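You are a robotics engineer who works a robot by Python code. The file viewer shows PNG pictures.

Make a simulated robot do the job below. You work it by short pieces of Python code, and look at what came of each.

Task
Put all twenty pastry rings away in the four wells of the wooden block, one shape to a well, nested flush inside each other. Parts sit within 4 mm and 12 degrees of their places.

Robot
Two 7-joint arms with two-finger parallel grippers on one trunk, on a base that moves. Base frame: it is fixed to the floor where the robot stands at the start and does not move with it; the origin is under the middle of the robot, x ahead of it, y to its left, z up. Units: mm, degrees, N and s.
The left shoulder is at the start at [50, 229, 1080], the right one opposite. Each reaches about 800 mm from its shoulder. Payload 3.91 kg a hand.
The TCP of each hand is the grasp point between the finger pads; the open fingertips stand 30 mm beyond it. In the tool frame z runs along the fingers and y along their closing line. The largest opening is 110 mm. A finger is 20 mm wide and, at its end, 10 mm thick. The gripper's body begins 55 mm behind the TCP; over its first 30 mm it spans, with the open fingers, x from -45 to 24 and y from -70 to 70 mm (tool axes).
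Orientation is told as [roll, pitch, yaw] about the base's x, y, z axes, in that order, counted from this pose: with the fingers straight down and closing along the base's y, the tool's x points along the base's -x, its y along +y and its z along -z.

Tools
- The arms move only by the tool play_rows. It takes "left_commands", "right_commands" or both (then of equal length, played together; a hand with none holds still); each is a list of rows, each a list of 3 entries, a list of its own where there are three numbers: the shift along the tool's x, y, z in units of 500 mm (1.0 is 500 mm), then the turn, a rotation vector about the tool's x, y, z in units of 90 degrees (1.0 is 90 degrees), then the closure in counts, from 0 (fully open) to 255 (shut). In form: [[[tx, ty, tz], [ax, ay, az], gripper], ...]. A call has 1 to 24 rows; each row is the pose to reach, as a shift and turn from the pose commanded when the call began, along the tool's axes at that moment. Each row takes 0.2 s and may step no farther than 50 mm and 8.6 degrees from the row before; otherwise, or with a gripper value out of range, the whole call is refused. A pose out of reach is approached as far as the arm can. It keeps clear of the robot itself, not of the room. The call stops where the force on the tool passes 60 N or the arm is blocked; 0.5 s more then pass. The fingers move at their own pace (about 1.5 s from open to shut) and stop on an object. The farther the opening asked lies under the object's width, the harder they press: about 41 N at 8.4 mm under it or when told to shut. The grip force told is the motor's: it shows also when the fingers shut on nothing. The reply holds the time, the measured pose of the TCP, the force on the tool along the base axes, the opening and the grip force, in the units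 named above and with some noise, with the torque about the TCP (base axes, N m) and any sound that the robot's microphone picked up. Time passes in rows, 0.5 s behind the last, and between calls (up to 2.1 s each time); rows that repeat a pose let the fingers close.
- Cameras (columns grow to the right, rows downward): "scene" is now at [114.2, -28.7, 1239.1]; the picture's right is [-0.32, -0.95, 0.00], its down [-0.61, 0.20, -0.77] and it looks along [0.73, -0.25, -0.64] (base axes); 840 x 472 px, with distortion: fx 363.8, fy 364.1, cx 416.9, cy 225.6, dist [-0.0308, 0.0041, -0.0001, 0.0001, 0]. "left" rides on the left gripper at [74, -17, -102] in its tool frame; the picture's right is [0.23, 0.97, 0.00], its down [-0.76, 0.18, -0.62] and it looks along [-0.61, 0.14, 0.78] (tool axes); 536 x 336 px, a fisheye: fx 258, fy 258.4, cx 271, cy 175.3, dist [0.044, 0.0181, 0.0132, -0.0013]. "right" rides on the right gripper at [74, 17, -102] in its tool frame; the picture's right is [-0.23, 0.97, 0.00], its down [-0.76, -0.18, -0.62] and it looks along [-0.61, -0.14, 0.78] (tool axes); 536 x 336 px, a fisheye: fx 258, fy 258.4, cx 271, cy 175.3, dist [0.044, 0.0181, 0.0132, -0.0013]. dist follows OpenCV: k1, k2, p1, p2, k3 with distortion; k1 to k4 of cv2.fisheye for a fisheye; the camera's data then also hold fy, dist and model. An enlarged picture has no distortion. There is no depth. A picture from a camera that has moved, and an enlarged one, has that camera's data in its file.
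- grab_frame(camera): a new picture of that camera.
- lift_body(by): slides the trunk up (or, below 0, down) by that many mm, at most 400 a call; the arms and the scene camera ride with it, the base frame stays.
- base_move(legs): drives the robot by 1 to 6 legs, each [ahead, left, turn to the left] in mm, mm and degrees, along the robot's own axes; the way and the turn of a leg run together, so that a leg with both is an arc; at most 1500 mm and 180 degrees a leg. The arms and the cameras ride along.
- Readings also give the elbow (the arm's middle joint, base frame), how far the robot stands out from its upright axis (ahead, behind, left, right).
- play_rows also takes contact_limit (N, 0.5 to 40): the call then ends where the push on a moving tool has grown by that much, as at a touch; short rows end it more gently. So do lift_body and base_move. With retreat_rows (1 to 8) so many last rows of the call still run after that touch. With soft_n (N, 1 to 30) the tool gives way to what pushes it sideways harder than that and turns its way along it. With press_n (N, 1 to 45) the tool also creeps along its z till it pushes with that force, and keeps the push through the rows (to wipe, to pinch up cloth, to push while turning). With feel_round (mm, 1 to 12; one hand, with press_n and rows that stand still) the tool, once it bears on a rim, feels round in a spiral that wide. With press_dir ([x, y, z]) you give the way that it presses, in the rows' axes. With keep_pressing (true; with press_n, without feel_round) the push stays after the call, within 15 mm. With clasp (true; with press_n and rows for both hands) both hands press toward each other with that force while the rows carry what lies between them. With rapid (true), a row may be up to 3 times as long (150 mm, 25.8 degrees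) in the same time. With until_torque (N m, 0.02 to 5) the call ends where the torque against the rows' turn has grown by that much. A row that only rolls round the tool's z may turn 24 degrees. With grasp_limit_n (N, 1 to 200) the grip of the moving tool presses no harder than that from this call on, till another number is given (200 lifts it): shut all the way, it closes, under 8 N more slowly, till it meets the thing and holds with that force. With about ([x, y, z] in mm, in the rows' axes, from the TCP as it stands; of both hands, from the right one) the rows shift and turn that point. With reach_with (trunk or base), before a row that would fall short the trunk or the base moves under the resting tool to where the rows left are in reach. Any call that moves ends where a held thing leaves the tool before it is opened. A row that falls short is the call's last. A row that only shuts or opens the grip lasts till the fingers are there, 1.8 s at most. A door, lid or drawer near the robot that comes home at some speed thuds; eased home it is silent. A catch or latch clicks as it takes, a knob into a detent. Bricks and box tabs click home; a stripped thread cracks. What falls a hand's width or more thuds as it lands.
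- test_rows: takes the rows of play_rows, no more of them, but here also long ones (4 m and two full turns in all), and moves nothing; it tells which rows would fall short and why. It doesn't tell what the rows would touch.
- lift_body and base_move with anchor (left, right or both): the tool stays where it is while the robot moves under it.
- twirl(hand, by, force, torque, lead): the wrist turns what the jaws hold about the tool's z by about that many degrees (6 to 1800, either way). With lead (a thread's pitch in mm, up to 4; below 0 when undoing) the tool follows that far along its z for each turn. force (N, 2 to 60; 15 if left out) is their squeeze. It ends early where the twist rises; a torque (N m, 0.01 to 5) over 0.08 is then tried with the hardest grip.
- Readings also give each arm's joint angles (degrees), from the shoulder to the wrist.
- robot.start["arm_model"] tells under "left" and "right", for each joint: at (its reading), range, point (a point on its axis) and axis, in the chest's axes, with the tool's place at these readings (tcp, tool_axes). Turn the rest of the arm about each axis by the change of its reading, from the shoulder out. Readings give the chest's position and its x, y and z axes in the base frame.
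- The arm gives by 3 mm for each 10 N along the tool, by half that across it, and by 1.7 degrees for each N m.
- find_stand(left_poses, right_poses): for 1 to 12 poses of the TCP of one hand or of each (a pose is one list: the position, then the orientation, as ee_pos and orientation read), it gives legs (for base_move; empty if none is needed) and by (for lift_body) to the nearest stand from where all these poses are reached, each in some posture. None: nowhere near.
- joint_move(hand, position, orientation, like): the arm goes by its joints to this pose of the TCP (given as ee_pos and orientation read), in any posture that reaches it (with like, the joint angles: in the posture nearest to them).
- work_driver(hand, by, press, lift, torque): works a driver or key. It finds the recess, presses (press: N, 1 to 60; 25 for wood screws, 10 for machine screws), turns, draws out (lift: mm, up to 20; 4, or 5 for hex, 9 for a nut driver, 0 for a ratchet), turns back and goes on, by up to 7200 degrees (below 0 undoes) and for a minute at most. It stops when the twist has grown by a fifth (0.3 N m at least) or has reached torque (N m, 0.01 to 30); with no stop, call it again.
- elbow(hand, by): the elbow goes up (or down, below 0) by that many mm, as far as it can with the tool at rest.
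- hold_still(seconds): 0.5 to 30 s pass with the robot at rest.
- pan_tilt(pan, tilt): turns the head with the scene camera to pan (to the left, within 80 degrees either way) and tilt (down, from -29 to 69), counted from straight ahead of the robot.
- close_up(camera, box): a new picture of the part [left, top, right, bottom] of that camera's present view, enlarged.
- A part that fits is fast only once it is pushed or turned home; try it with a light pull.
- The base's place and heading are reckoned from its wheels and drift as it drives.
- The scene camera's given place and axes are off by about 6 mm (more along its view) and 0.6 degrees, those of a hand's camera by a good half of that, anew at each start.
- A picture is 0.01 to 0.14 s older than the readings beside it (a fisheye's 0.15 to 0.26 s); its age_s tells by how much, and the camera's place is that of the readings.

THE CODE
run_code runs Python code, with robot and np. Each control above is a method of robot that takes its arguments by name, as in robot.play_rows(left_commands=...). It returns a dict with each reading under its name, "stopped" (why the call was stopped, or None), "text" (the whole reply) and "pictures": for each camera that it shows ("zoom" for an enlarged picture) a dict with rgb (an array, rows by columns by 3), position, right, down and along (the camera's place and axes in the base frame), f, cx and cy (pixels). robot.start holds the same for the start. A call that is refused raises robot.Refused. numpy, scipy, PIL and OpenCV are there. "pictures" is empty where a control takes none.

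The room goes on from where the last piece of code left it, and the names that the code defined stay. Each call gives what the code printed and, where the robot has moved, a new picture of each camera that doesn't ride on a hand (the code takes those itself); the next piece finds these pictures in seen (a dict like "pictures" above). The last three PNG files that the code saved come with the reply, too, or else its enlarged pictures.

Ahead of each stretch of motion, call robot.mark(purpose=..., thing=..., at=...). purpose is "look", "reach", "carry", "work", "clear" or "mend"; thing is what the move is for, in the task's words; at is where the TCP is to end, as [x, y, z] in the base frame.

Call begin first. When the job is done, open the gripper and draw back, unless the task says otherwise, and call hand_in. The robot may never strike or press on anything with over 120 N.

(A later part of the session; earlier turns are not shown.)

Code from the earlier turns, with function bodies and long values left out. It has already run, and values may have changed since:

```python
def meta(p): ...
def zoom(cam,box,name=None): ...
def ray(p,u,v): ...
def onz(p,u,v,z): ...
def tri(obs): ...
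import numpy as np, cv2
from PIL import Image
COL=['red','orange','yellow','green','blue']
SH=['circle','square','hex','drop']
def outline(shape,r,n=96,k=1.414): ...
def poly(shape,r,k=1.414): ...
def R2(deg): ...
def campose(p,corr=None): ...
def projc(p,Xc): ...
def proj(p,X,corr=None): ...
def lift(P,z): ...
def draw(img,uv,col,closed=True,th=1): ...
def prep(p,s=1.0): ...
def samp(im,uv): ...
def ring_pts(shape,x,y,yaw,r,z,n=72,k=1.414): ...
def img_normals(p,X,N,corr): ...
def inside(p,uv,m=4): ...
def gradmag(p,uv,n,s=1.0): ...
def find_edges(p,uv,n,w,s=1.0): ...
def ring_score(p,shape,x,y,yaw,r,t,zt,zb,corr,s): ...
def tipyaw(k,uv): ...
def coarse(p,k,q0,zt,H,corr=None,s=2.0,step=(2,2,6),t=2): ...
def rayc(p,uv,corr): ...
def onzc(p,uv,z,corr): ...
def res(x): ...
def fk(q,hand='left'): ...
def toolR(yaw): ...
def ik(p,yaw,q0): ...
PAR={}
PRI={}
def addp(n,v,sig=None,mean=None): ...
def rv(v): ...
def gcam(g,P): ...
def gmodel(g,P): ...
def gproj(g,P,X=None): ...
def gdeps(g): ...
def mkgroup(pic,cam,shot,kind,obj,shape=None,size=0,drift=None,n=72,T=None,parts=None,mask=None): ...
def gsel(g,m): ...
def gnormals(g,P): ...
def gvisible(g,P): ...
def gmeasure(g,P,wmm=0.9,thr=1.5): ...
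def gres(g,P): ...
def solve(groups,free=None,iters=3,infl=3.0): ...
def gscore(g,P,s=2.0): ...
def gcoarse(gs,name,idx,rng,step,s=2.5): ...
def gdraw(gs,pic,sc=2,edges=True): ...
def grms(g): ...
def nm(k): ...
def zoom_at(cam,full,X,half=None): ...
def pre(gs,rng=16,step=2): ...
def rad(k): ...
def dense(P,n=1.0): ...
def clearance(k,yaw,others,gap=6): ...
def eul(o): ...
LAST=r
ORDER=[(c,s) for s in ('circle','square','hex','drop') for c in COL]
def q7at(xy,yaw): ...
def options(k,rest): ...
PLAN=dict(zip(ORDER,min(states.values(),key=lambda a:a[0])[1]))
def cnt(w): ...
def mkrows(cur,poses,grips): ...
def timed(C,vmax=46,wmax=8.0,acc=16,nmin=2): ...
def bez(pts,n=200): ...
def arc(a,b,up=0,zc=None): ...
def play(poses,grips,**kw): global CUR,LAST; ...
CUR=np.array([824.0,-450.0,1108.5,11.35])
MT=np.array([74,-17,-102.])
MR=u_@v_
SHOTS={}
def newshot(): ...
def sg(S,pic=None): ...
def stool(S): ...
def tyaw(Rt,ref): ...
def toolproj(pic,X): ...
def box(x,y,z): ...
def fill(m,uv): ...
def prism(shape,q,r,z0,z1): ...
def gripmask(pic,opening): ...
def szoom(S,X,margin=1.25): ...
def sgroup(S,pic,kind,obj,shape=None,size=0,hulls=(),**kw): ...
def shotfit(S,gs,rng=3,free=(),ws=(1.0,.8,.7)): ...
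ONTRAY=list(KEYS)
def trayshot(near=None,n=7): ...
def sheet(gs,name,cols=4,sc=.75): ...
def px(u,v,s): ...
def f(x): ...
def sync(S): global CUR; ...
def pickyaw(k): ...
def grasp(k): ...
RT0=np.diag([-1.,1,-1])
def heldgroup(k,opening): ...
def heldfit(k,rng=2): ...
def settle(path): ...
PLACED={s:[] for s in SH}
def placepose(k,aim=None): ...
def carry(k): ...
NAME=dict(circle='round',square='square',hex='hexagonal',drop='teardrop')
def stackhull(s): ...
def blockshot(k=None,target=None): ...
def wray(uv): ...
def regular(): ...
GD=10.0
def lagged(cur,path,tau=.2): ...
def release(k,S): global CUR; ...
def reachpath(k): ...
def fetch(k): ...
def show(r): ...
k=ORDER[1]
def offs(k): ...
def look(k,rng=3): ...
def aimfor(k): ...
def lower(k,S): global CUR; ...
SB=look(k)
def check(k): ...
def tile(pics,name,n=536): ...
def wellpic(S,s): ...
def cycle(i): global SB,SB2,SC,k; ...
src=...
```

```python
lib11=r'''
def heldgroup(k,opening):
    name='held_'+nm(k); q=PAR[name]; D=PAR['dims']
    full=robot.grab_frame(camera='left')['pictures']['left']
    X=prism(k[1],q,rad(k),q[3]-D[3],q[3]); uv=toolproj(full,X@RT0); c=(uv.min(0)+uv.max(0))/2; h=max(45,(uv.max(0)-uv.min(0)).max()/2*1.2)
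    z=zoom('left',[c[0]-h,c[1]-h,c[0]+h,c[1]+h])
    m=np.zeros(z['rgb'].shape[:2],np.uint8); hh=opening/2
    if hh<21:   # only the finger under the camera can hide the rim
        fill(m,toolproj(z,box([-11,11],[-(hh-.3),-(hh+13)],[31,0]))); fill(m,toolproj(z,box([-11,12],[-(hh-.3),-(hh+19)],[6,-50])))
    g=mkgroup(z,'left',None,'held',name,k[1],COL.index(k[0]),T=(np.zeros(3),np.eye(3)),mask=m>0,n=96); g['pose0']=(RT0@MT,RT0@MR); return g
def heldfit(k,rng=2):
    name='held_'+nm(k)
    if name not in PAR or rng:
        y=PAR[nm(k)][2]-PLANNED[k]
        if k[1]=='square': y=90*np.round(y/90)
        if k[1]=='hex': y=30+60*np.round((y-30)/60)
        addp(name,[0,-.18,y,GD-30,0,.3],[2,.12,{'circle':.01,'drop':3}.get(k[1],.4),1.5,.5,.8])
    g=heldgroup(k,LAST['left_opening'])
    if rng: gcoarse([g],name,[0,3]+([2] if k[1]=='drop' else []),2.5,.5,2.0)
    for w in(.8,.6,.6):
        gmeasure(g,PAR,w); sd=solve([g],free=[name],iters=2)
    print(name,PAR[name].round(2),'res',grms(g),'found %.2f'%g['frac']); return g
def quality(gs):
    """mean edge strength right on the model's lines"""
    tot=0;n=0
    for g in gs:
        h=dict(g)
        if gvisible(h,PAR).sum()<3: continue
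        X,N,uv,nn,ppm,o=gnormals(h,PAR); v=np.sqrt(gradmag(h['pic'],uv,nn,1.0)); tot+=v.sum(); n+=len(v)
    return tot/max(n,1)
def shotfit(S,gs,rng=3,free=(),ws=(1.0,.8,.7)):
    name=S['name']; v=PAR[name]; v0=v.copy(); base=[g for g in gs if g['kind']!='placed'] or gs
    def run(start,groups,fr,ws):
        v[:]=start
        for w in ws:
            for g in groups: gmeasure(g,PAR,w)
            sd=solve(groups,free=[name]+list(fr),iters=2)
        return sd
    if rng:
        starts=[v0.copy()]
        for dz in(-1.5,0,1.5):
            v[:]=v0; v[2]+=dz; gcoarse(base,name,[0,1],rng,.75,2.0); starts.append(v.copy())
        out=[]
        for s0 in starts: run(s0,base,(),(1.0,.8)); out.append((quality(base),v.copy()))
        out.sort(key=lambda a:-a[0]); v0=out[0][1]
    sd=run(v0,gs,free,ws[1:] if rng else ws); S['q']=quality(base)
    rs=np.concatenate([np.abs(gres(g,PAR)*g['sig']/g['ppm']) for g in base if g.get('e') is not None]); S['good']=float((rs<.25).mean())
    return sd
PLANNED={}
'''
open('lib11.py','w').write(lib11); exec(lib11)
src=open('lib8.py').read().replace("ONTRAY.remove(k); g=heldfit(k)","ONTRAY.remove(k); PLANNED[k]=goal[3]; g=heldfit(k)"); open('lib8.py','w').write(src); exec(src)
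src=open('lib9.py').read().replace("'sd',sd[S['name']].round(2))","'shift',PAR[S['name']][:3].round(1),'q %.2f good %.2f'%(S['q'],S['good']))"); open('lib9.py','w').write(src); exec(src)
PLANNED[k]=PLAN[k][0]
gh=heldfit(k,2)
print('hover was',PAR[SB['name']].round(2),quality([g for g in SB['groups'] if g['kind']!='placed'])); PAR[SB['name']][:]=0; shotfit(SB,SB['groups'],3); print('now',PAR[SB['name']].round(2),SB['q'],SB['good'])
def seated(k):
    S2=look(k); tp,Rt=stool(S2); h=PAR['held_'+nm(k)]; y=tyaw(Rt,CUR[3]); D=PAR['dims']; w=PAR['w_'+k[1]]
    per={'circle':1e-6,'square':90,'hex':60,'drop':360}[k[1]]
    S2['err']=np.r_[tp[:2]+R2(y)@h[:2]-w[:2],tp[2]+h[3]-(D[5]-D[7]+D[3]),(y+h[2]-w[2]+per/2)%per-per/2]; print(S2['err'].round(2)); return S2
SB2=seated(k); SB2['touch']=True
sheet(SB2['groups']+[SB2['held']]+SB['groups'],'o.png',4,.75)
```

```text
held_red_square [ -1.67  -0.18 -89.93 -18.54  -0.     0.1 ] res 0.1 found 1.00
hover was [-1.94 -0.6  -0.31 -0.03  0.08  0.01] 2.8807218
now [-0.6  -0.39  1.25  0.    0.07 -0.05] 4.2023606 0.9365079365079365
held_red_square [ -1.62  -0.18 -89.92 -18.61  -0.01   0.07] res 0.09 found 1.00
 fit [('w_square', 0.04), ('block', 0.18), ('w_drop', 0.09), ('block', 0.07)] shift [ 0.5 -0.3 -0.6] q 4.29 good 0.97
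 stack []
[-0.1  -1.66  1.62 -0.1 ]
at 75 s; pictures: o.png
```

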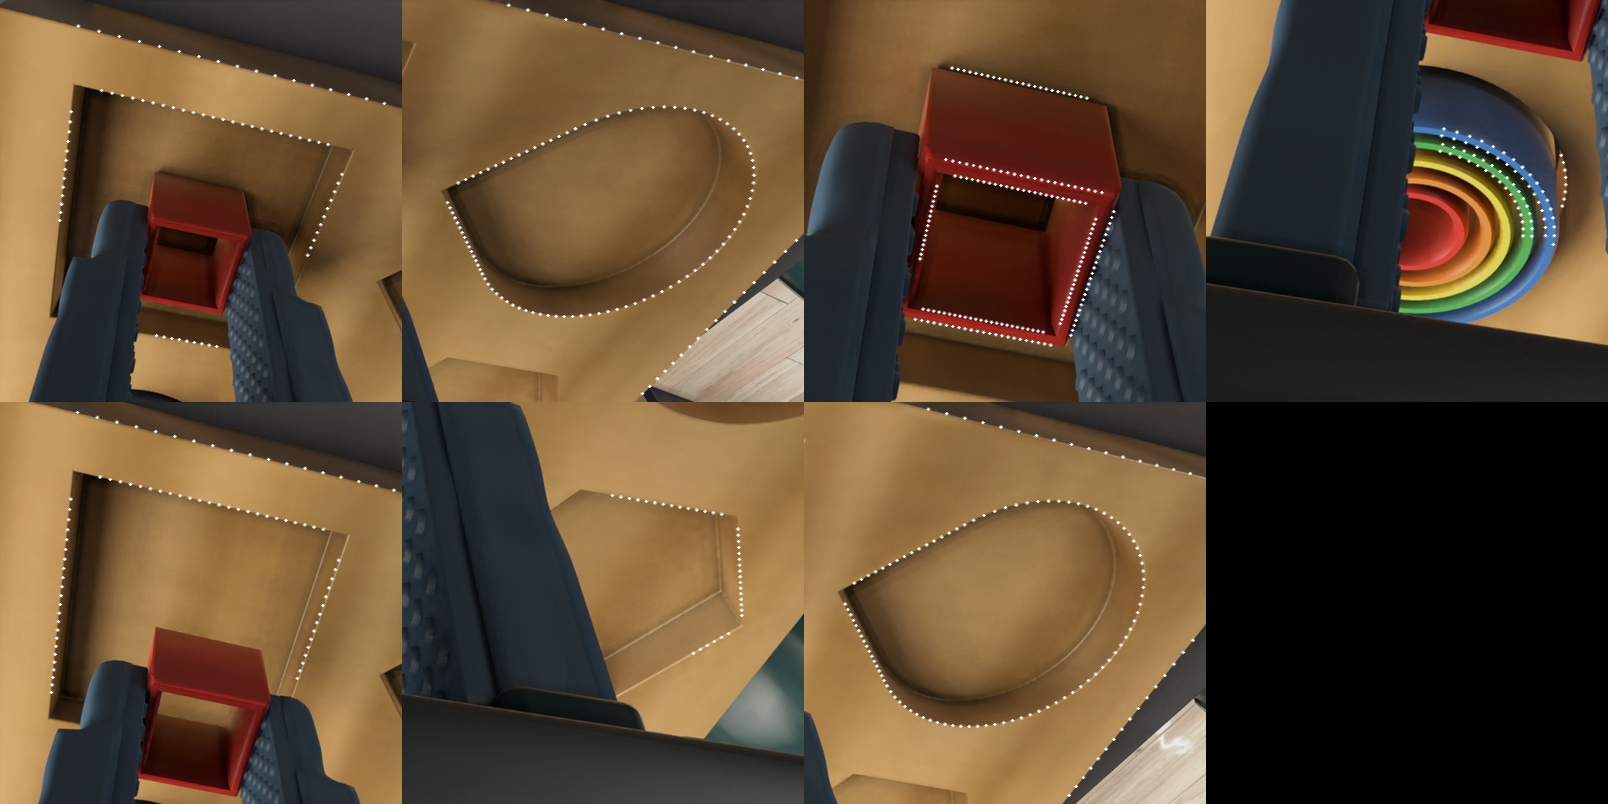

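```python
lib12=r'''
def fetch(k):
    path,goal,e,ey=reachpath(k); w=2*rad(k); cl=clearance(k,goal[3],ONTRAY)
    print(k,'rows',len(path),'lag at rim %.1f mm %.1f deg'%(e,ey),'room %.0f'%cl); assert e<3.2 and cl>6 and len(path)<=22
    t=robot.test_rows(left_commands=mkrows(CUR,path,[cnt(w+13)]*len(path)))['text']; assert t.startswith('every row'),t
    robot.mark(purpose='reach',thing='%s %s pastry ring'%(k[0],NAME[k[1]]),at=[float(x) for x in goal[:3]])
    r=play(list(path)+[goal,goal],[cnt(w+13)]*(len(path)+1)+[cnt(w-4)])
    assert r['stopped'] is None and abs(r['left_opening']-w)<2.5 and r['left_finger_force']>8
    ONTRAY.remove(k); PLANNED[k]=goal[3]; g=heldfit(k); name='held_'+nm(k)
    S=trayshot(n=4)
    if S['groups']:
        sd=shotfit(S,S['groups'],2.25); tp,_=stool(S); z=PAR['dims'][4]-tp[2]
        print(' neighbours',len(S['groups']),'good %.2f'%S['good'],'tool-goal',(tp-goal[:3]).round(1),'rim z in hand %.2f +- %.2f'%(z,sd[S['name']][2]))
        if S['good']>.7:
            PRI[name][0][3]=z; PRI[name][1][3]=np.hypot(.15,sd[S['name']][2]); g=heldfit(k,0)
    return g
def cycle(i):
    global k,SB,SB2,SC
    kp=ORDER[i-1]; e=SB2['err']
    assert SB2['touch'] or e[2]<1.2
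    assert np.hypot(*e[:2])<1.8 and abs(e[2])<2 and abs(e[3])<3
    release(kp,SB2); SC=check(kp); pics=[wellpic(SC,kp[1])]; tile(pics,'o.png')
    k=ORDER[i]; gh=fetch(k); h=PAR['held_'+nm(k)]; pics.append(gdraw([gh],gh['pic'],1)); tile(pics,'o.png')
    assert grms(gh)<.3 and np.abs(h[4:]).max()<2.5 and h[3]<-17.2
    r=carry(k); assert r['stopped'] is None
    SB=look(k); pics.append(wellpic(SB,k[1])); tile(pics,'o.png',400)
    assert SB['good']>.8 and SB['sd'][:2].max()<.45 and np.abs(PAR[SB['name']][:3]).max()<3 and np.abs(PAR['held_'+nm(k)][4:]).max()<2.5
    SB2=lower(k,SB); pics.append(gdraw([SB2['held']],SB2['held']['pic'],1)); tile(pics,'o.png',400)
'''
open('lib12.py','w').write(lib12); exec(lib12)
h=PAR['held_'+nm(k)]; h[0]+=.5; h[3]-=.8
release(k,SB2); SC=check(k)
Image.fromarray(gdraw([g for g in SC['groups'] if g['obj'] in('w_square','p_red_square')],[g for g in SC['groups'] if g['obj']=='w_square'][0]['pic'],2)).save('o2.png')
k=ORDER[6]; gh=fetch(k); Image.fromarray(gdraw([gh],gh['pic'],2)).save('o.png')
```

```text
sync [ 1.45  0.06 -0.76 -0.13] lean [-0.08 -0.15]
t 76.5 pos [816.8, -548.9, 848.8] [0.2, 0.0, 114.2] F [-0.7, 0.2, 0.4] open 32.9 0.0 q [92, -5, -100, 70, -84, 81, -2] elbow z 1085.3 chest z 1076.0
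 let go: [('red', [-0.9, -1.1, -0.1])] res 0.13
('orange', 'square') rows 14 lag at rim 1.8 mm 0.2 deg room 26
t 80.6 pos [597.7, -264.4, 809.9] [0.1, -0.1, 73.6] F [0.0, 0.9, -0.5] open 31.8 20.2 q [92, 64, -111, 138, -104, 77, -42] elbow z 1074.3 chest z 1078.0
held_orange_square [  0.24  -0.26 -89.94 -20.24  -0.01   0.16] res 0.12 found 1.00
 neighbours 2 good 0.89 tool-goal [-1.1 -0.1  0.3] rim z in hand -20.32 +- 0.27
held_orange_square [  0.27  -0.26 -89.94 -20.29   0.01   0.14] res 0.12 found 1.00
at 81 s; pictures: scene, o2.png, o.png
```

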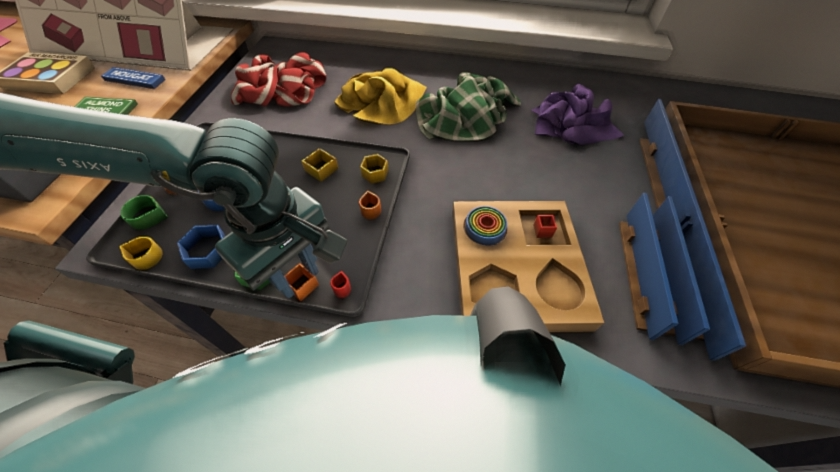

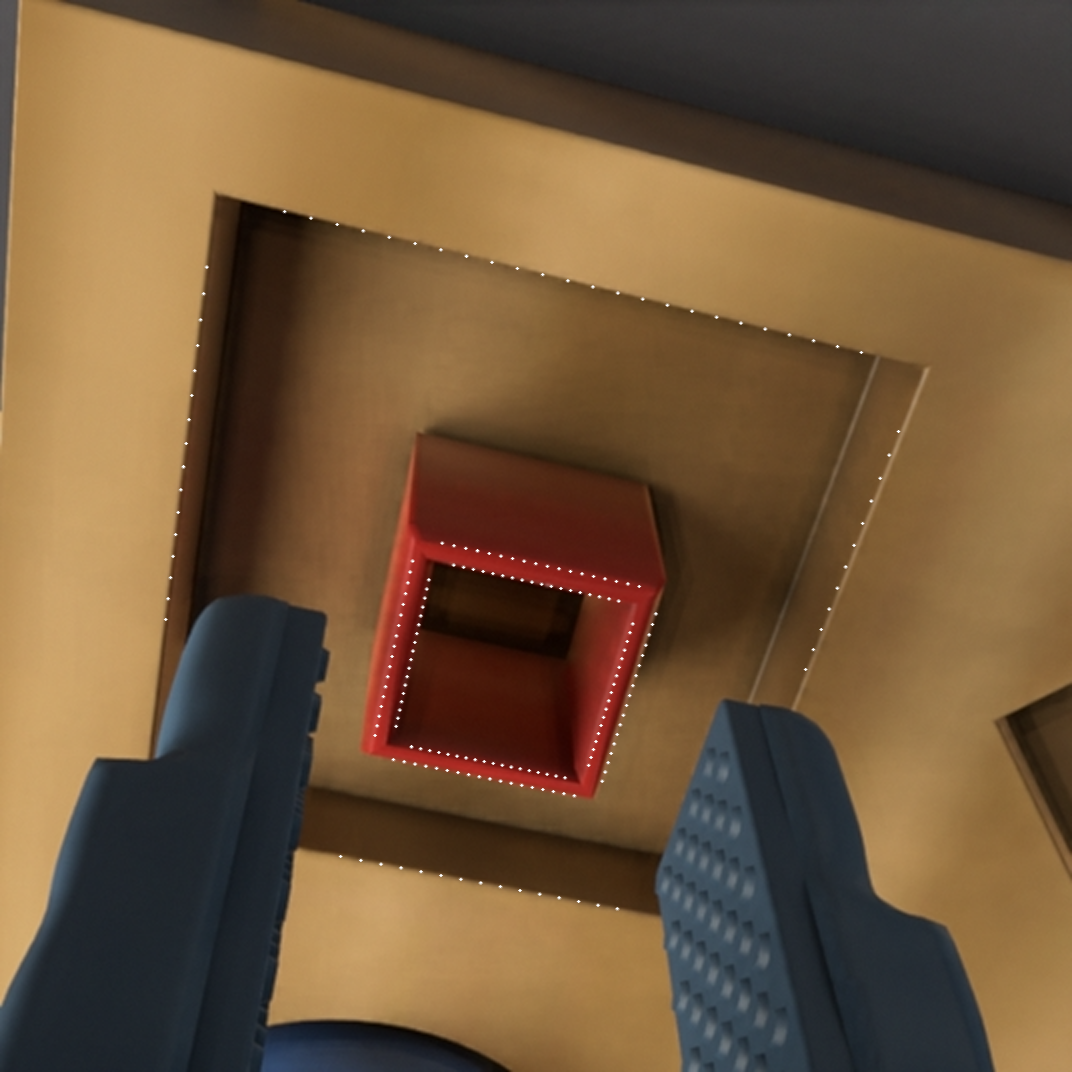

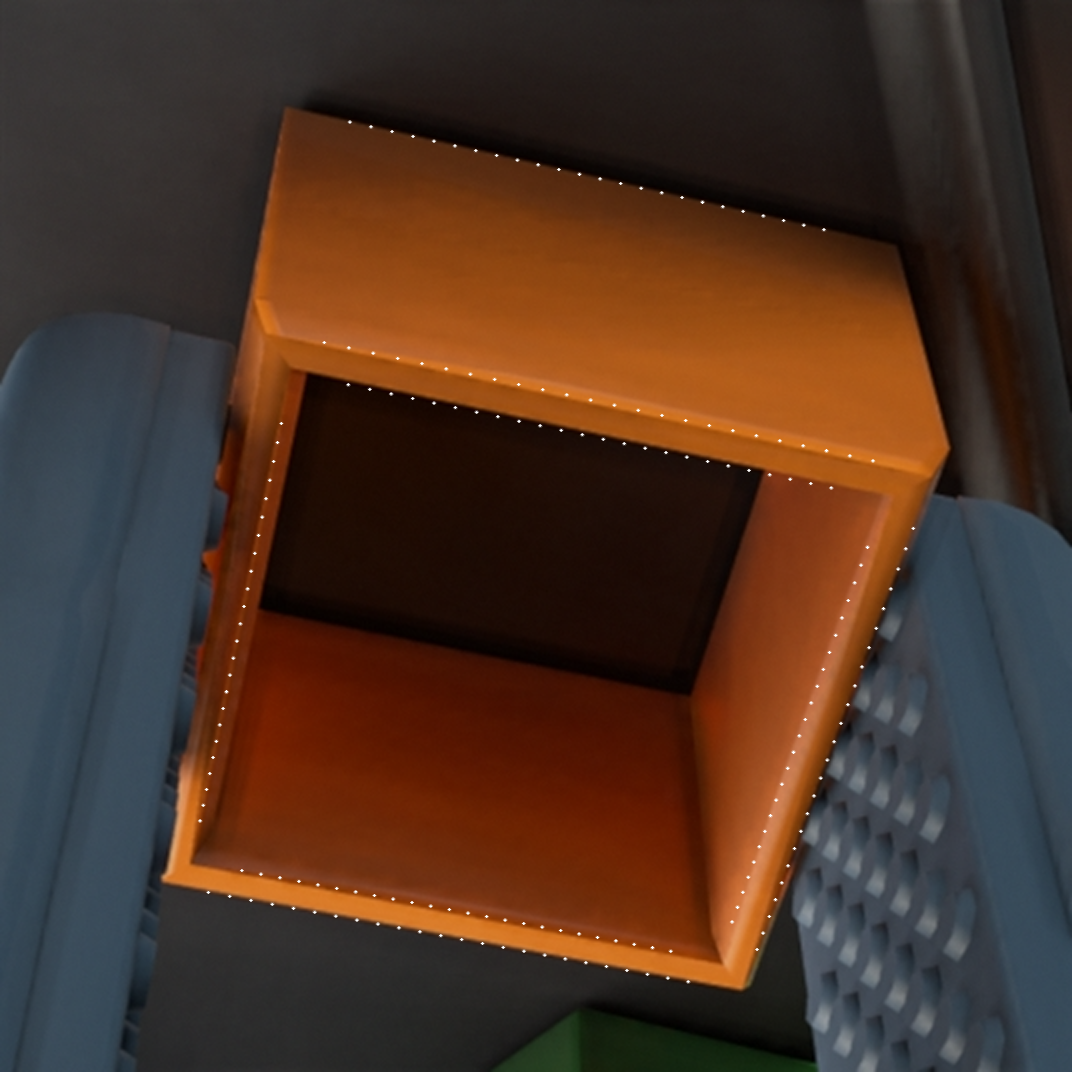

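```python
def finish(k):
    global SB,SB2
    r=carry(k); assert r['stopped'] is None
    SB=look(k); pics=[wellpic(SB,k[1])]; tile(pics,'o.png')
    assert SB['good']>.8 and SB['sd'][:2].max()<.45 and np.abs(PAR[SB['name']][:3]).max()<3 and np.abs(PAR['held_'+nm(k)][4:]).max()<2.5
    SB2=lower(k,SB); pics.append(gdraw([SB2['held']],SB2['held']['pic'],1)); tile(pics,'o.png')
finish(k)
```

```text
t 83.8 pos [817.0, -548.5, 858.5] [-0.2, 0.1, 114.4] F [0.5, 0.0, 0.5] open 31.8 20.6 q [93, -5, -99, 70, -84, 82, -2] elbow z 1090.9 chest z 1078.5
held_orange_square [ -0.27  -0.1  -90.04 -20.21   0.06   0.39] res 0.22 found 0.54
 fit [('w_circle', 0.14), ('p_green_circle', 0.13), ('p_blue_circle', 0.08), ('w_square', 0.09), ('block', 0.09), ('w_hex', 0.13), ('w_drop', 0.08), ('block', 0.04)] shift [-0.4 -0.5 -0.2] q 4.16 good 0.97
 stack [('red', [-0.9, -1.1, -0.1])]
sync [-0.28  0.75  0.26  0.09] lean [ 0.21 -0.08]
 correct [ -0.3  -0.2 -35.2   0. ]
t 86.2 pos [816.9, -551.1, 827.3] [-0.2, 0.1, 114.4] F [0.1, 0.3, 0.5] open 31.8 20.5 q [90, -6, -101, 69, -86, 79, -2] elbow z 1072.5 chest z 1078.5
  !! ["stopped in row 9 (left hand): the force on the tool changed by as much as was asked; the commanded pose now lies on the row's line, as far along as the tool got"]
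held_orange_square [ -0.43  -0.09 -90.03 -20.32   0.07   1.34] res 0.3 found 0.77
 fit [('w_square', 0.07), ('block', 0.1), ('w_drop', 0.09), ('block', 0.03)] shift [-0.1 -0.  -0. ] q 4.45 good 0.99
 stack [('red', [-0.9, -1.1, -0.1])]
 ring from its place (x,y,z,turn) [-0.29 -0.93  4.65  0.03] touch True
at 86 s; pictures: scene, o.png
```

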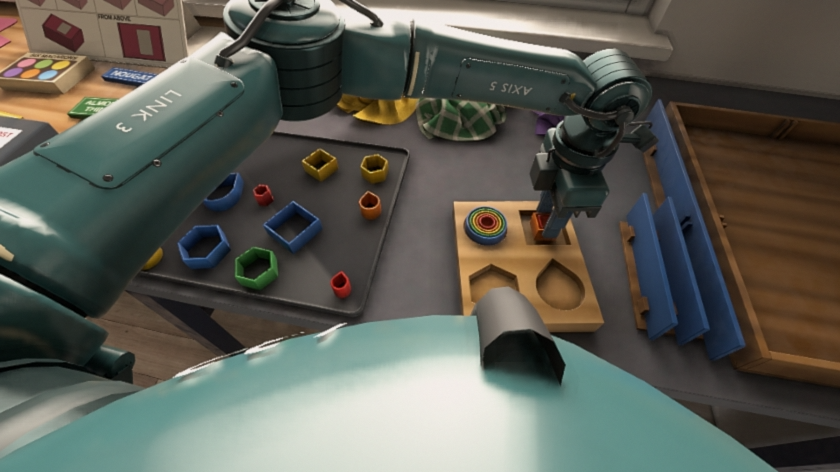

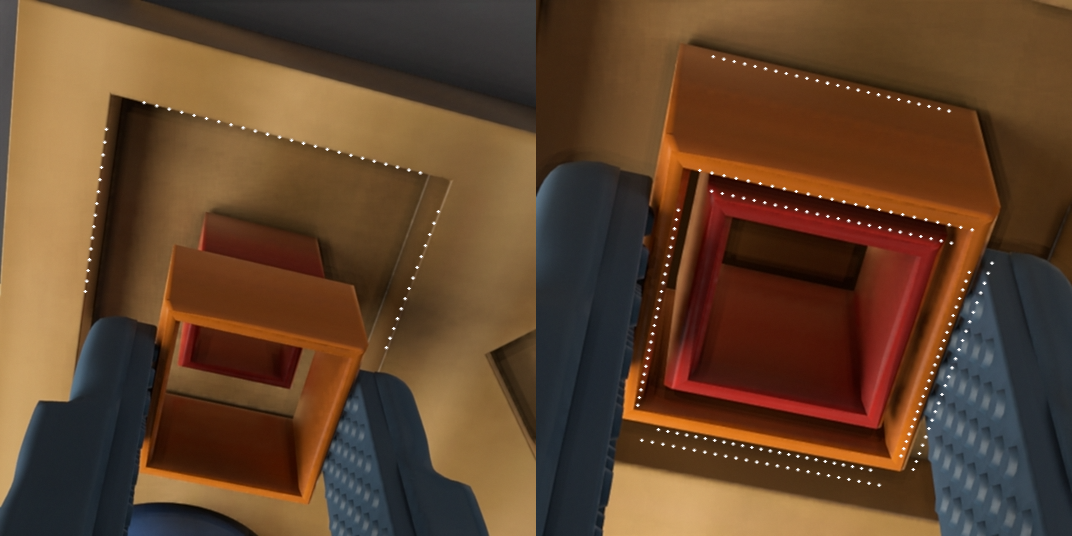

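```python
name='held_'+nm(k); print(PAR[name].round(2))
def heldsearch(k,g):
    name='held_'+nm(k); v=PAR[name]; v0=v.copy(); out=[]
    PRI[name][1][[0,3,5]]=[3,3,2]
    for dz in np.arange(-7,2.1,1):
        for dx in np.arange(-3,3.1,.5):
            v[:]=v0; v[0]+=dx; v[3]+=dz; v[5]=0; out.append((quality([g]),v.copy()))
    out.sort(key=lambda a:-a[0]); res=[]
    for q_,s0 in out[:6]:
        v[:]=s0
        for w in(.8,.6,.6): gmeasure(g,PAR,w); solve([g],free=[name],iters=2)
        res.append((quality([g]),v.copy()))
    res.sort(key=lambda a:-a[0]); v[:]=res[0][1]; gmeasure(g,PAR,.6); PRI[name][0][[0,3]]=v[[0,3]]
    print(' searched',[(round(float(a),2),b.round(1).tolist()) for a,b in res[:3]],grms(g),g['frac'])
heldsearch(k,SB['held']); a=gdraw([SB['held']],SB['held']['pic'],1)
heldsearch(k,SB2['held']); b=gdraw([SB2['held']],SB2['held']['pic'],1)
SB2=seated(k); SB2['touch']=True
tile([gh['pic']['rgb'],a,b],'o.png')
P1=robot.grab_frame(camera='scene')['pictures']['scene']
Image.fromarray(zoom_at('scene',P1,[*PAR['w_square'][:2],795])['rgb']).save('o2.png')
```

```text
[ -0.43  -0.09 -90.03 -20.32   0.07   1.34]
 searched [(3.57, [-0.2, -0.2, -89.9, -24.0, -0.0, -0.1]), (3.56, [-0.4, -0.2, -90.0, -23.8, -0.0, -0.0]), (3.55, [-0.4, -0.2, -90.0, -23.7, -0.0, 0.0])] 0.13 1.0
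 searched [(4.24, [0.1, -0.3, -90.0, -24.5, -0.1, -0.3]), (4.24, [0.1, -0.3, -90.0, -24.5, -0.1, -0.3]), (4.21, [0.0, -0.3, -90.0, -24.4, -0.0, -0.3])] 0.08 1.0
held_orange_square [  0.05  -0.26 -89.99 -24.47  -0.05  -0.27] res 0.09 found 1.00
 fit [('w_square', 0.07), ('block', 0.12), ('w_drop', 0.09), ('block', 0.04)] shift [-0.1 -0.  -0. ] q 4.40 good 1.00
 stack [('red', [-0.9, -1.1, -0.1])]
[-0.33 -0.43  0.52  0.06]
at 86 s; pictures: o.png, o2.png
```

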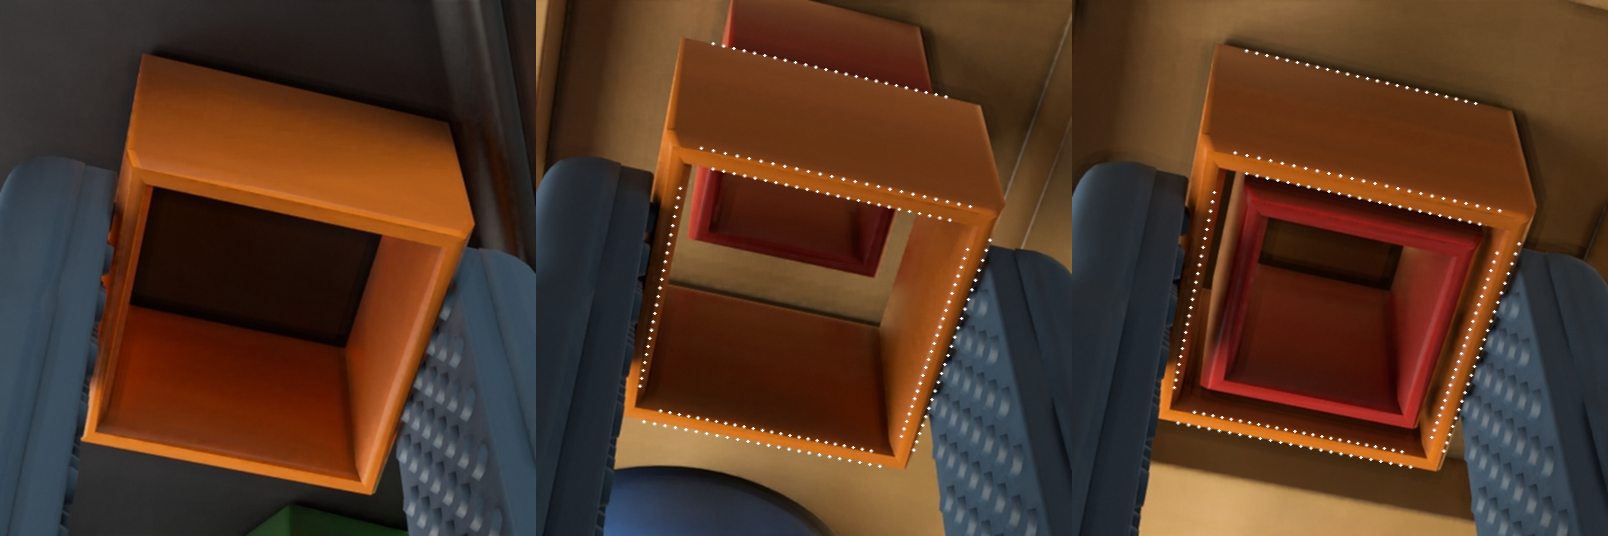

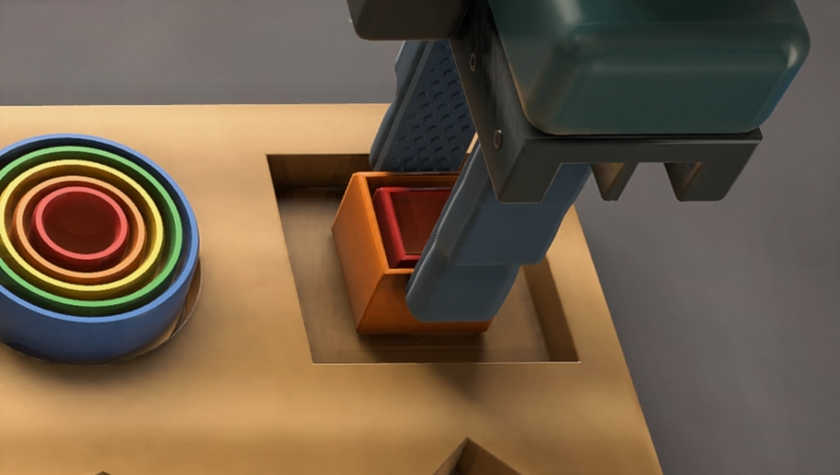

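```python
GD=12.2; SQZ=2.6
for fn in('lib7.py','lib9.py','lib12.py'):
    src=open(fn).read().replace('2*rad(k)-4','2*rad(k)-SQZ').replace('cnt(w-4)','cnt(w-SQZ)').replace('D[3]+9,0]','D[3]+12,0]').replace("h[3]<-17.2","h[3]<-15.5").replace("r['left_finger_force']>8","r['left_finger_force']>6").replace("gh=heldfit(k,0); S=blockshot","gh=heldcheck(k); S=blockshot")
    open(fn,'w').write(src)
    exec(src[src.index('def carry'):src.index('NAME=')] if fn=='lib7.py' else src)
def heldcheck(k):
    name='held_'+nm(k); v0=PAR[name].copy(); g=heldfit(k,0)
    if grms(g)>.17 or g['frac']<.93 or np.abs(PAR[name]-v0)[[0,3,5]].max()>.6:
        PAR[name][:]=v0; heldsearch(k,g); g=heldfit(k,0)
    return g
cycle(7)
```

```text
sync [ 0.04 -0.49  0.19  0.03] lean [0.11 0.02]
t 87.6 pos [816.1, -550.1, 853.8] [-0.2, 0.1, 114.4] F [0.1, 0.4, -0.4] open 42.1 0.0 q [92, -5, -100, 70, -85, 81, -2] elbow z 1085.6 chest z 1078.5
 let go: [('red', [-1.0, -1.0, 0.0]), ('orange', [-0.1, -0.2, -0.1])] res 0.13
('yellow', 'square') rows 15 lag at rim 2.0 mm 0.3 deg room 38
t 91.7 pos [802.5, -161.1, 806.5] [0.2, 0.2, 165.1] F [0.6, 0.3, 0.3] open 41.3 15.7 q [90, 48, -104, 85, -89, 75, 12] elbow z 1074.0 chest z 1078.0
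held_yellow_square [ -0.75  -0.21 -89.93 -17.31   0.02   0.2 ] res 0.08 found 0.99
 neighbours 1 good 0.92 tool-goal [-0.6  1.  -0.5] rim z in hand -17.25 +- 0.37
held_yellow_square [ -0.78  -0.23 -89.93 -17.31  -0.02   0.23] res 0.1 found 0.99
t 94.9 pos [816.4, -550.9, 857.4] [0.1, 0.0, -155.4] F [0.1, 0.5, 0.0] open 41.0 15.6 q [94, -6, -101, 70, -82, 81, 88] elbow z 1093.8 chest z 1077.7
held_yellow_square [ -0.8   -0.18 -89.9  -17.43  -0.08   0.22] res 0.09 found 0.99
 fit [('w_circle', 0.25), ('block', 0.07), ('p_green_circle', 0.21), ('p_blue_circle', 0.21), ('w_square', 0.18), ('block', 0.17), ('w_hex', 0.29), ('w_drop', 0.53)] shift [ 0.6 -0.7 -0.4] q 3.89 good 0.63
 stack [('red', [-1.0, -1.0, 0.0]), ('orange', [-0.1, -0.2, -0.1])]
Traceback (most recent call last):
  File "code38", line 11, in <module>
    cycle(7)
    ~~~~~^^^
AssertionError
at 95 s; pictures: scene, o.png
```

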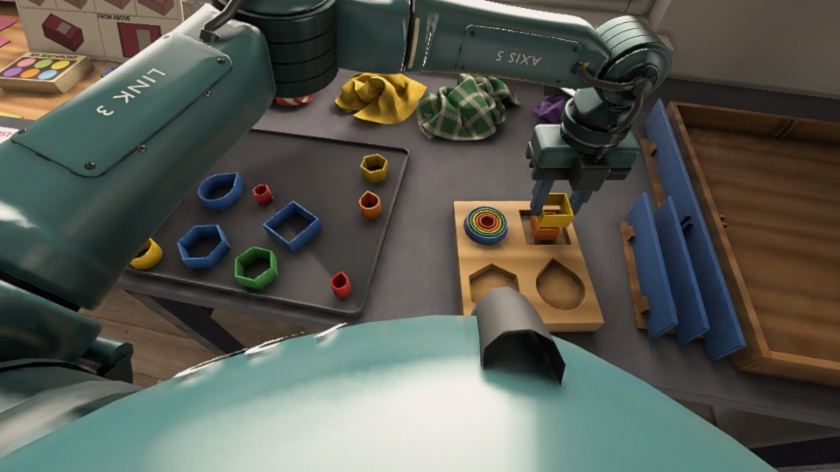

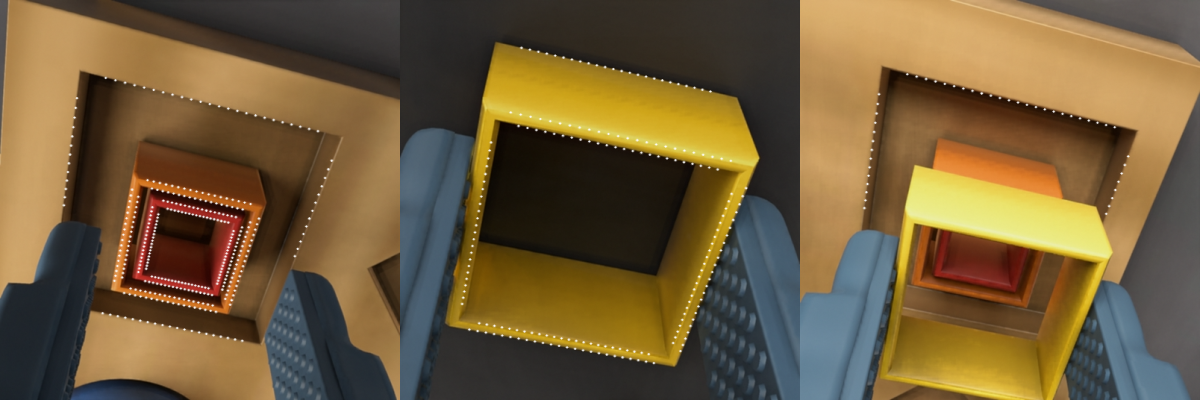

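```python
sheet(SB['groups'],'o.png',2,1.4); print(PAR[SB['name']].round(2),SB['sd'].round(2),[(g['obj'],None if g['e'] is None else len(g['e'])) for g in SB['groups']])
```

```text
[ 0.61 -0.67 -0.36 -0.05 -0.01 -0.13] [0.21 0.24 0.21 0.07 0.07 0.06] [('w_circle', 22), ('block', 32), ('p_green_circle', 142), ('p_blue_circle', 141), ('w_square', 46), ('block', 21), ('w_hex', 31), ('w_drop', 26)]
at 95 s; pictures: o.png
```

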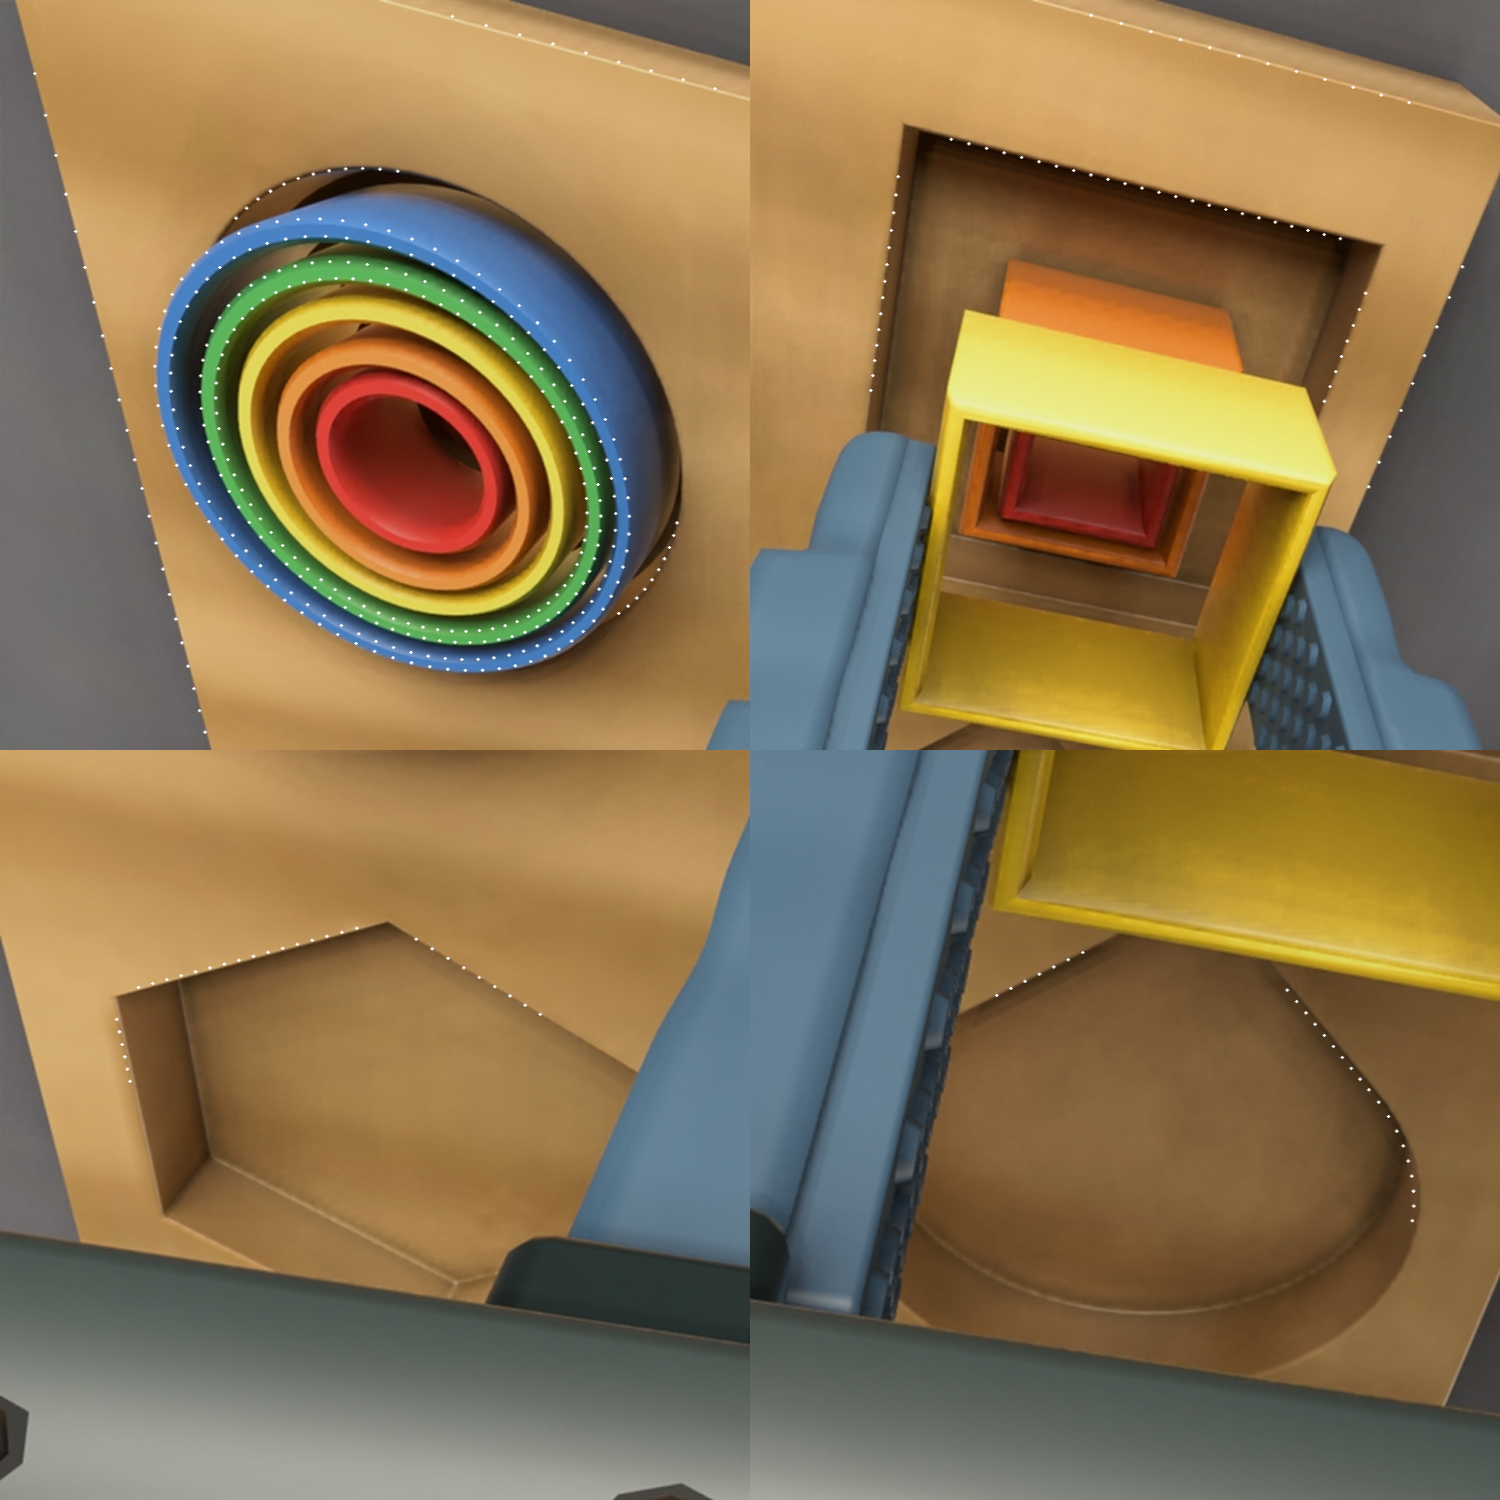

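```python
src=open('lib9.py').read().replace("free=['p_'+nm(j) for j in PLACED[k[1]]]","free=['p_'+nm(j) for s in SH for j in PLACED[s]]"); open('lib9.py','w').write(src); exec(src)
src=open('lib10.py').read().replace("shotfit(S,gs,0,['p_'+nm(j) for j in PLACED[k[1]]]","shotfit(S,gs,0,['p_'+nm(j) for s in SH for j in PLACED[s]]"); open('lib10.py','w').write(src); exec(src[:src.index('def cycle')])
SB=look(k); print([(j[0],offs(j).round(1).tolist()) for j in PLACED['circle']])
assert SB['good']>.8
SB2=lower(k,SB); tile([wellpic(SB,k[1]),gdraw([SB2['held']],SB2['held']['pic'],1)],'o.png')
```

```text
held_yellow_square [ -0.8   -0.18 -89.92 -17.42  -0.08   0.25] res 0.08 found 0.99
 fit [('w_circle', 0.16), ('block', 0.12), ('p_green_circle', 0.17), ('p_blue_circle', 0.15), ('w_square', 0.17), ('block', 0.24), ('w_hex', 0.4), ('w_drop', 0.43)] shift [ 0.4 -0.6 -0.3] q 3.91 good 0.70
 stack [('red', [-1.0, -1.0, 0.0]), ('orange', [-0.1, -0.2, -0.1])]
[('red', [0.5, -0.3, -0.0]), ('orange', [0.3, -0.7, -0.0]), ('yellow', [0.0, -0.1, 0.0]), ('green', [-0.2, -0.3, -0.0]), ('blue', [-0.8, 0.2, -0.0])]
Traceback (most recent call last):
  File "code40", line 4, in <module>
    assert SB['good']>.8
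           ^^^^^^^^^^^^^
AssertionError
at 95 s; pictures: 362_zoom.png, 363_zoom.png, 364_zoom.png
```

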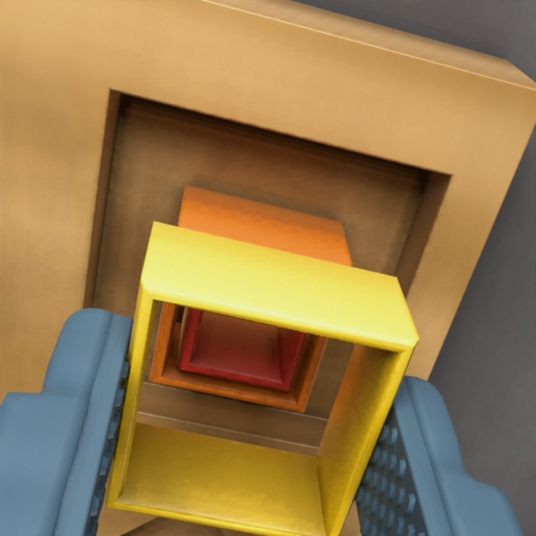

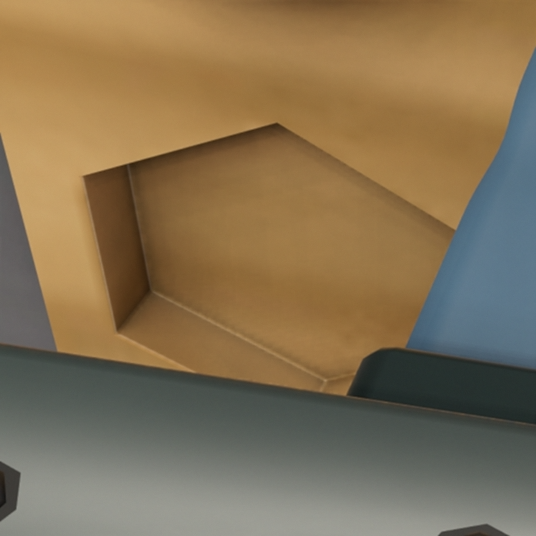

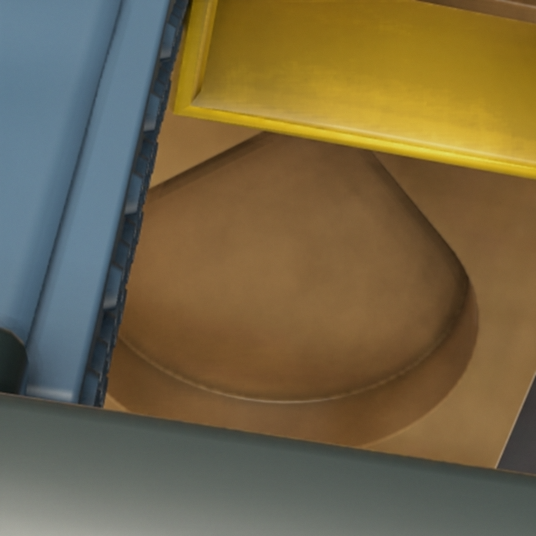

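```python
for n_,S_ in SHOTS.items():
    if n_!='h1': PRI[n_][1][3:]=[.15,.15,.3]
shotfit(SB,SB['groups'],3,['p_'+nm(j) for s in SH for j in PLACED[s]]); print(PAR[SB['name']].round(2),SB['good'],[(g['obj'],grms(g)) for g in SB['groups']])
BG=[]
for n_,S_ in SHOTS.items():
    gs=[g for g in S_['groups'] if g['kind'] in('well','block')]
    if len(gs)>=3:
        for w in(.9,.7):
            for g in gs: gmeasure(g,PAR,w)
            solve(gs,free=[n_],iters=2)
        rs=np.concatenate([np.abs(gres(g,PAR)*g['sig']/g['ppm']) for g in gs if g.get('e') is not None])
        print(n_,round(S_['cur'][3]),round(S_['cur'][2]),PAR[n_].round(2),round(float((rs<.25).mean()),2))
        if (rs<.25).mean()>.8: BG+=gs
```

```text
[ 0.41 -0.72 -0.3  -0.12 -0.04 -0.33] 0.9 [('w_circle', 0.28), ('block', 0.05), ('p_green_circle', 0.12), ('p_blue_circle', 0.16), ('w_square', 0.06), ('block', 0.11), ('w_hex', 0.04), ('w_drop', 0.09)]
h3 120 854 [-0.34  0.22  0.36 -0.02  0.02 -0.  ] 0.98
h4 120 854 [-0.34  0.15  0.33 -0.02  0.02 -0.02] 0.99
h5 120 820 [-0.66 -0.41 -0.27 -0.09 -0.04 -0.04] 0.97
h7 165 857 [ 0.15 -0.01 -0.08 -0.04 -0.05 -0.04] 0.97
h8 165 825 [ 0.61  0.02 -1.15  0.   -0.01  0.1 ] 0.97
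h9 165 850 [ 0.64 -0.42 -3.45  0.01 -0.04 -0.09] 0.98
h10 150 856 [-0.48  0.12  0.38 -0.07  0.02 -0.05] 0.95
h11 150 823 [-0.42 -0.23 -0.5  -0.02 -0.03  0.02] 0.98
h12 150 848 [ 0.27  0.3   0.28 -0.04 -0.12 -0.  ] 0.97
h13 135 857 [-0.9  -0.21  0.   -0.08  0.01 -0.04] 0.96
h14 135 823 [ 0.34 -0.63 -0.08 -0.07 -0.09 -0.07] 0.98
h15 135 849 [-0.07 -0.1  -1.3  -0.03 -0.05 -0.07] 0.97
h16 105 857 [ 0.33  0.01  0.21  0.04  0.01 -0.  ] 0.97
h17 105 824 [-0.3  -0.16 -0.57 -0.03  0.06 -0.06] 0.96
h18 105 850 [-0.25 -0.41 -4.74  0.03  0.04 -0.1 ] 0.95
h19 114 858 [-0.44 -0.44  0.96  0.    0.16 -0.08] 0.94
h20 114 824 [ 0.41 -0.4  -0.5  -0.02 -0.06 -0.11] 1.0
h21 114 824 [ 0.41 -0.4  -0.49 -0.03 -0.06 -0.11] 1.0
h22 114 849 [-0.4   0.14 -4.84  0.02 -0.02 -0.02] 0.98
h24 114 858 [-0.47 -0.55 -0.17 -0.05  0.03 -0.08] 0.97
h25 114 827 [-0.05 -0.04 -0.06 -0.01  0.03 -0.05] 0.99
h26 114 827 [-0.05 -0.04 -0.05 -0.01  0.03 -0.05] 0.99
h27 114 853 [-0.18 -0.37 -3.64 -0.01  0.02  0.03] 0.99
h29 204 858 [ 0.43 -0.71 -0.2  -0.11 -0.05 -0.31] 0.86
h30 204 858 [ 0.44 -0.75 -0.21 -0.11 -0.04 -0.33] 0.91
at 95 s; pictures: none, as the robot has not moved
```

```python
src=open('lib5.py').read().replace("[.8,.8,.8,.08,.08,.08]","[.8,.8,.8,.13,.13,.25]"); open('lib5.py','w').write(src); exec(src[src.index('def newshot'):src.index('def sg(')])
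SB2=lower(k,SB); tile([wellpic(SB,k[1]),gdraw([SB2['held']],SB2['held']['pic'],1)],'o.png')
```

```text
sync [ 0.12 -0.53 -0.4  -0.03] lean [0.08 0.08]
 correct [ -0.2   0.3 -37.3  -0. ]
t 97.5 pos [817.2, -550.4, 819.6] [0.2, 0.1, -155.4] F [-0.9, 0.7, 2.9] open 41.0 16.0 q [90, -6, -104, 69, -85, 77, 88] elbow z 1074.8 chest z 1077.8
held_yellow_square [ -0.82  -0.17 -89.84 -17.39  -0.11   0.11] res 0.08 found 0.99
 fit [('w_circle', 0.21), ('block', 0.14), ('p_green_circle', 0.13), ('p_blue_circle', 0.15), ('w_square', 0.05), ('block', 0.08)] shift [-0.   0.5  0.3] q 4.57 good 0.89
 stack [('red', [-1.0, -1.0, 0.0]), ('orange', [-0.1, -0.2, -0.1])]
 ring from its place (x,y,z,turn) [0.43 0.94 0.02 0.34] touch False
at 98 s; pictures: scene, o.png
```

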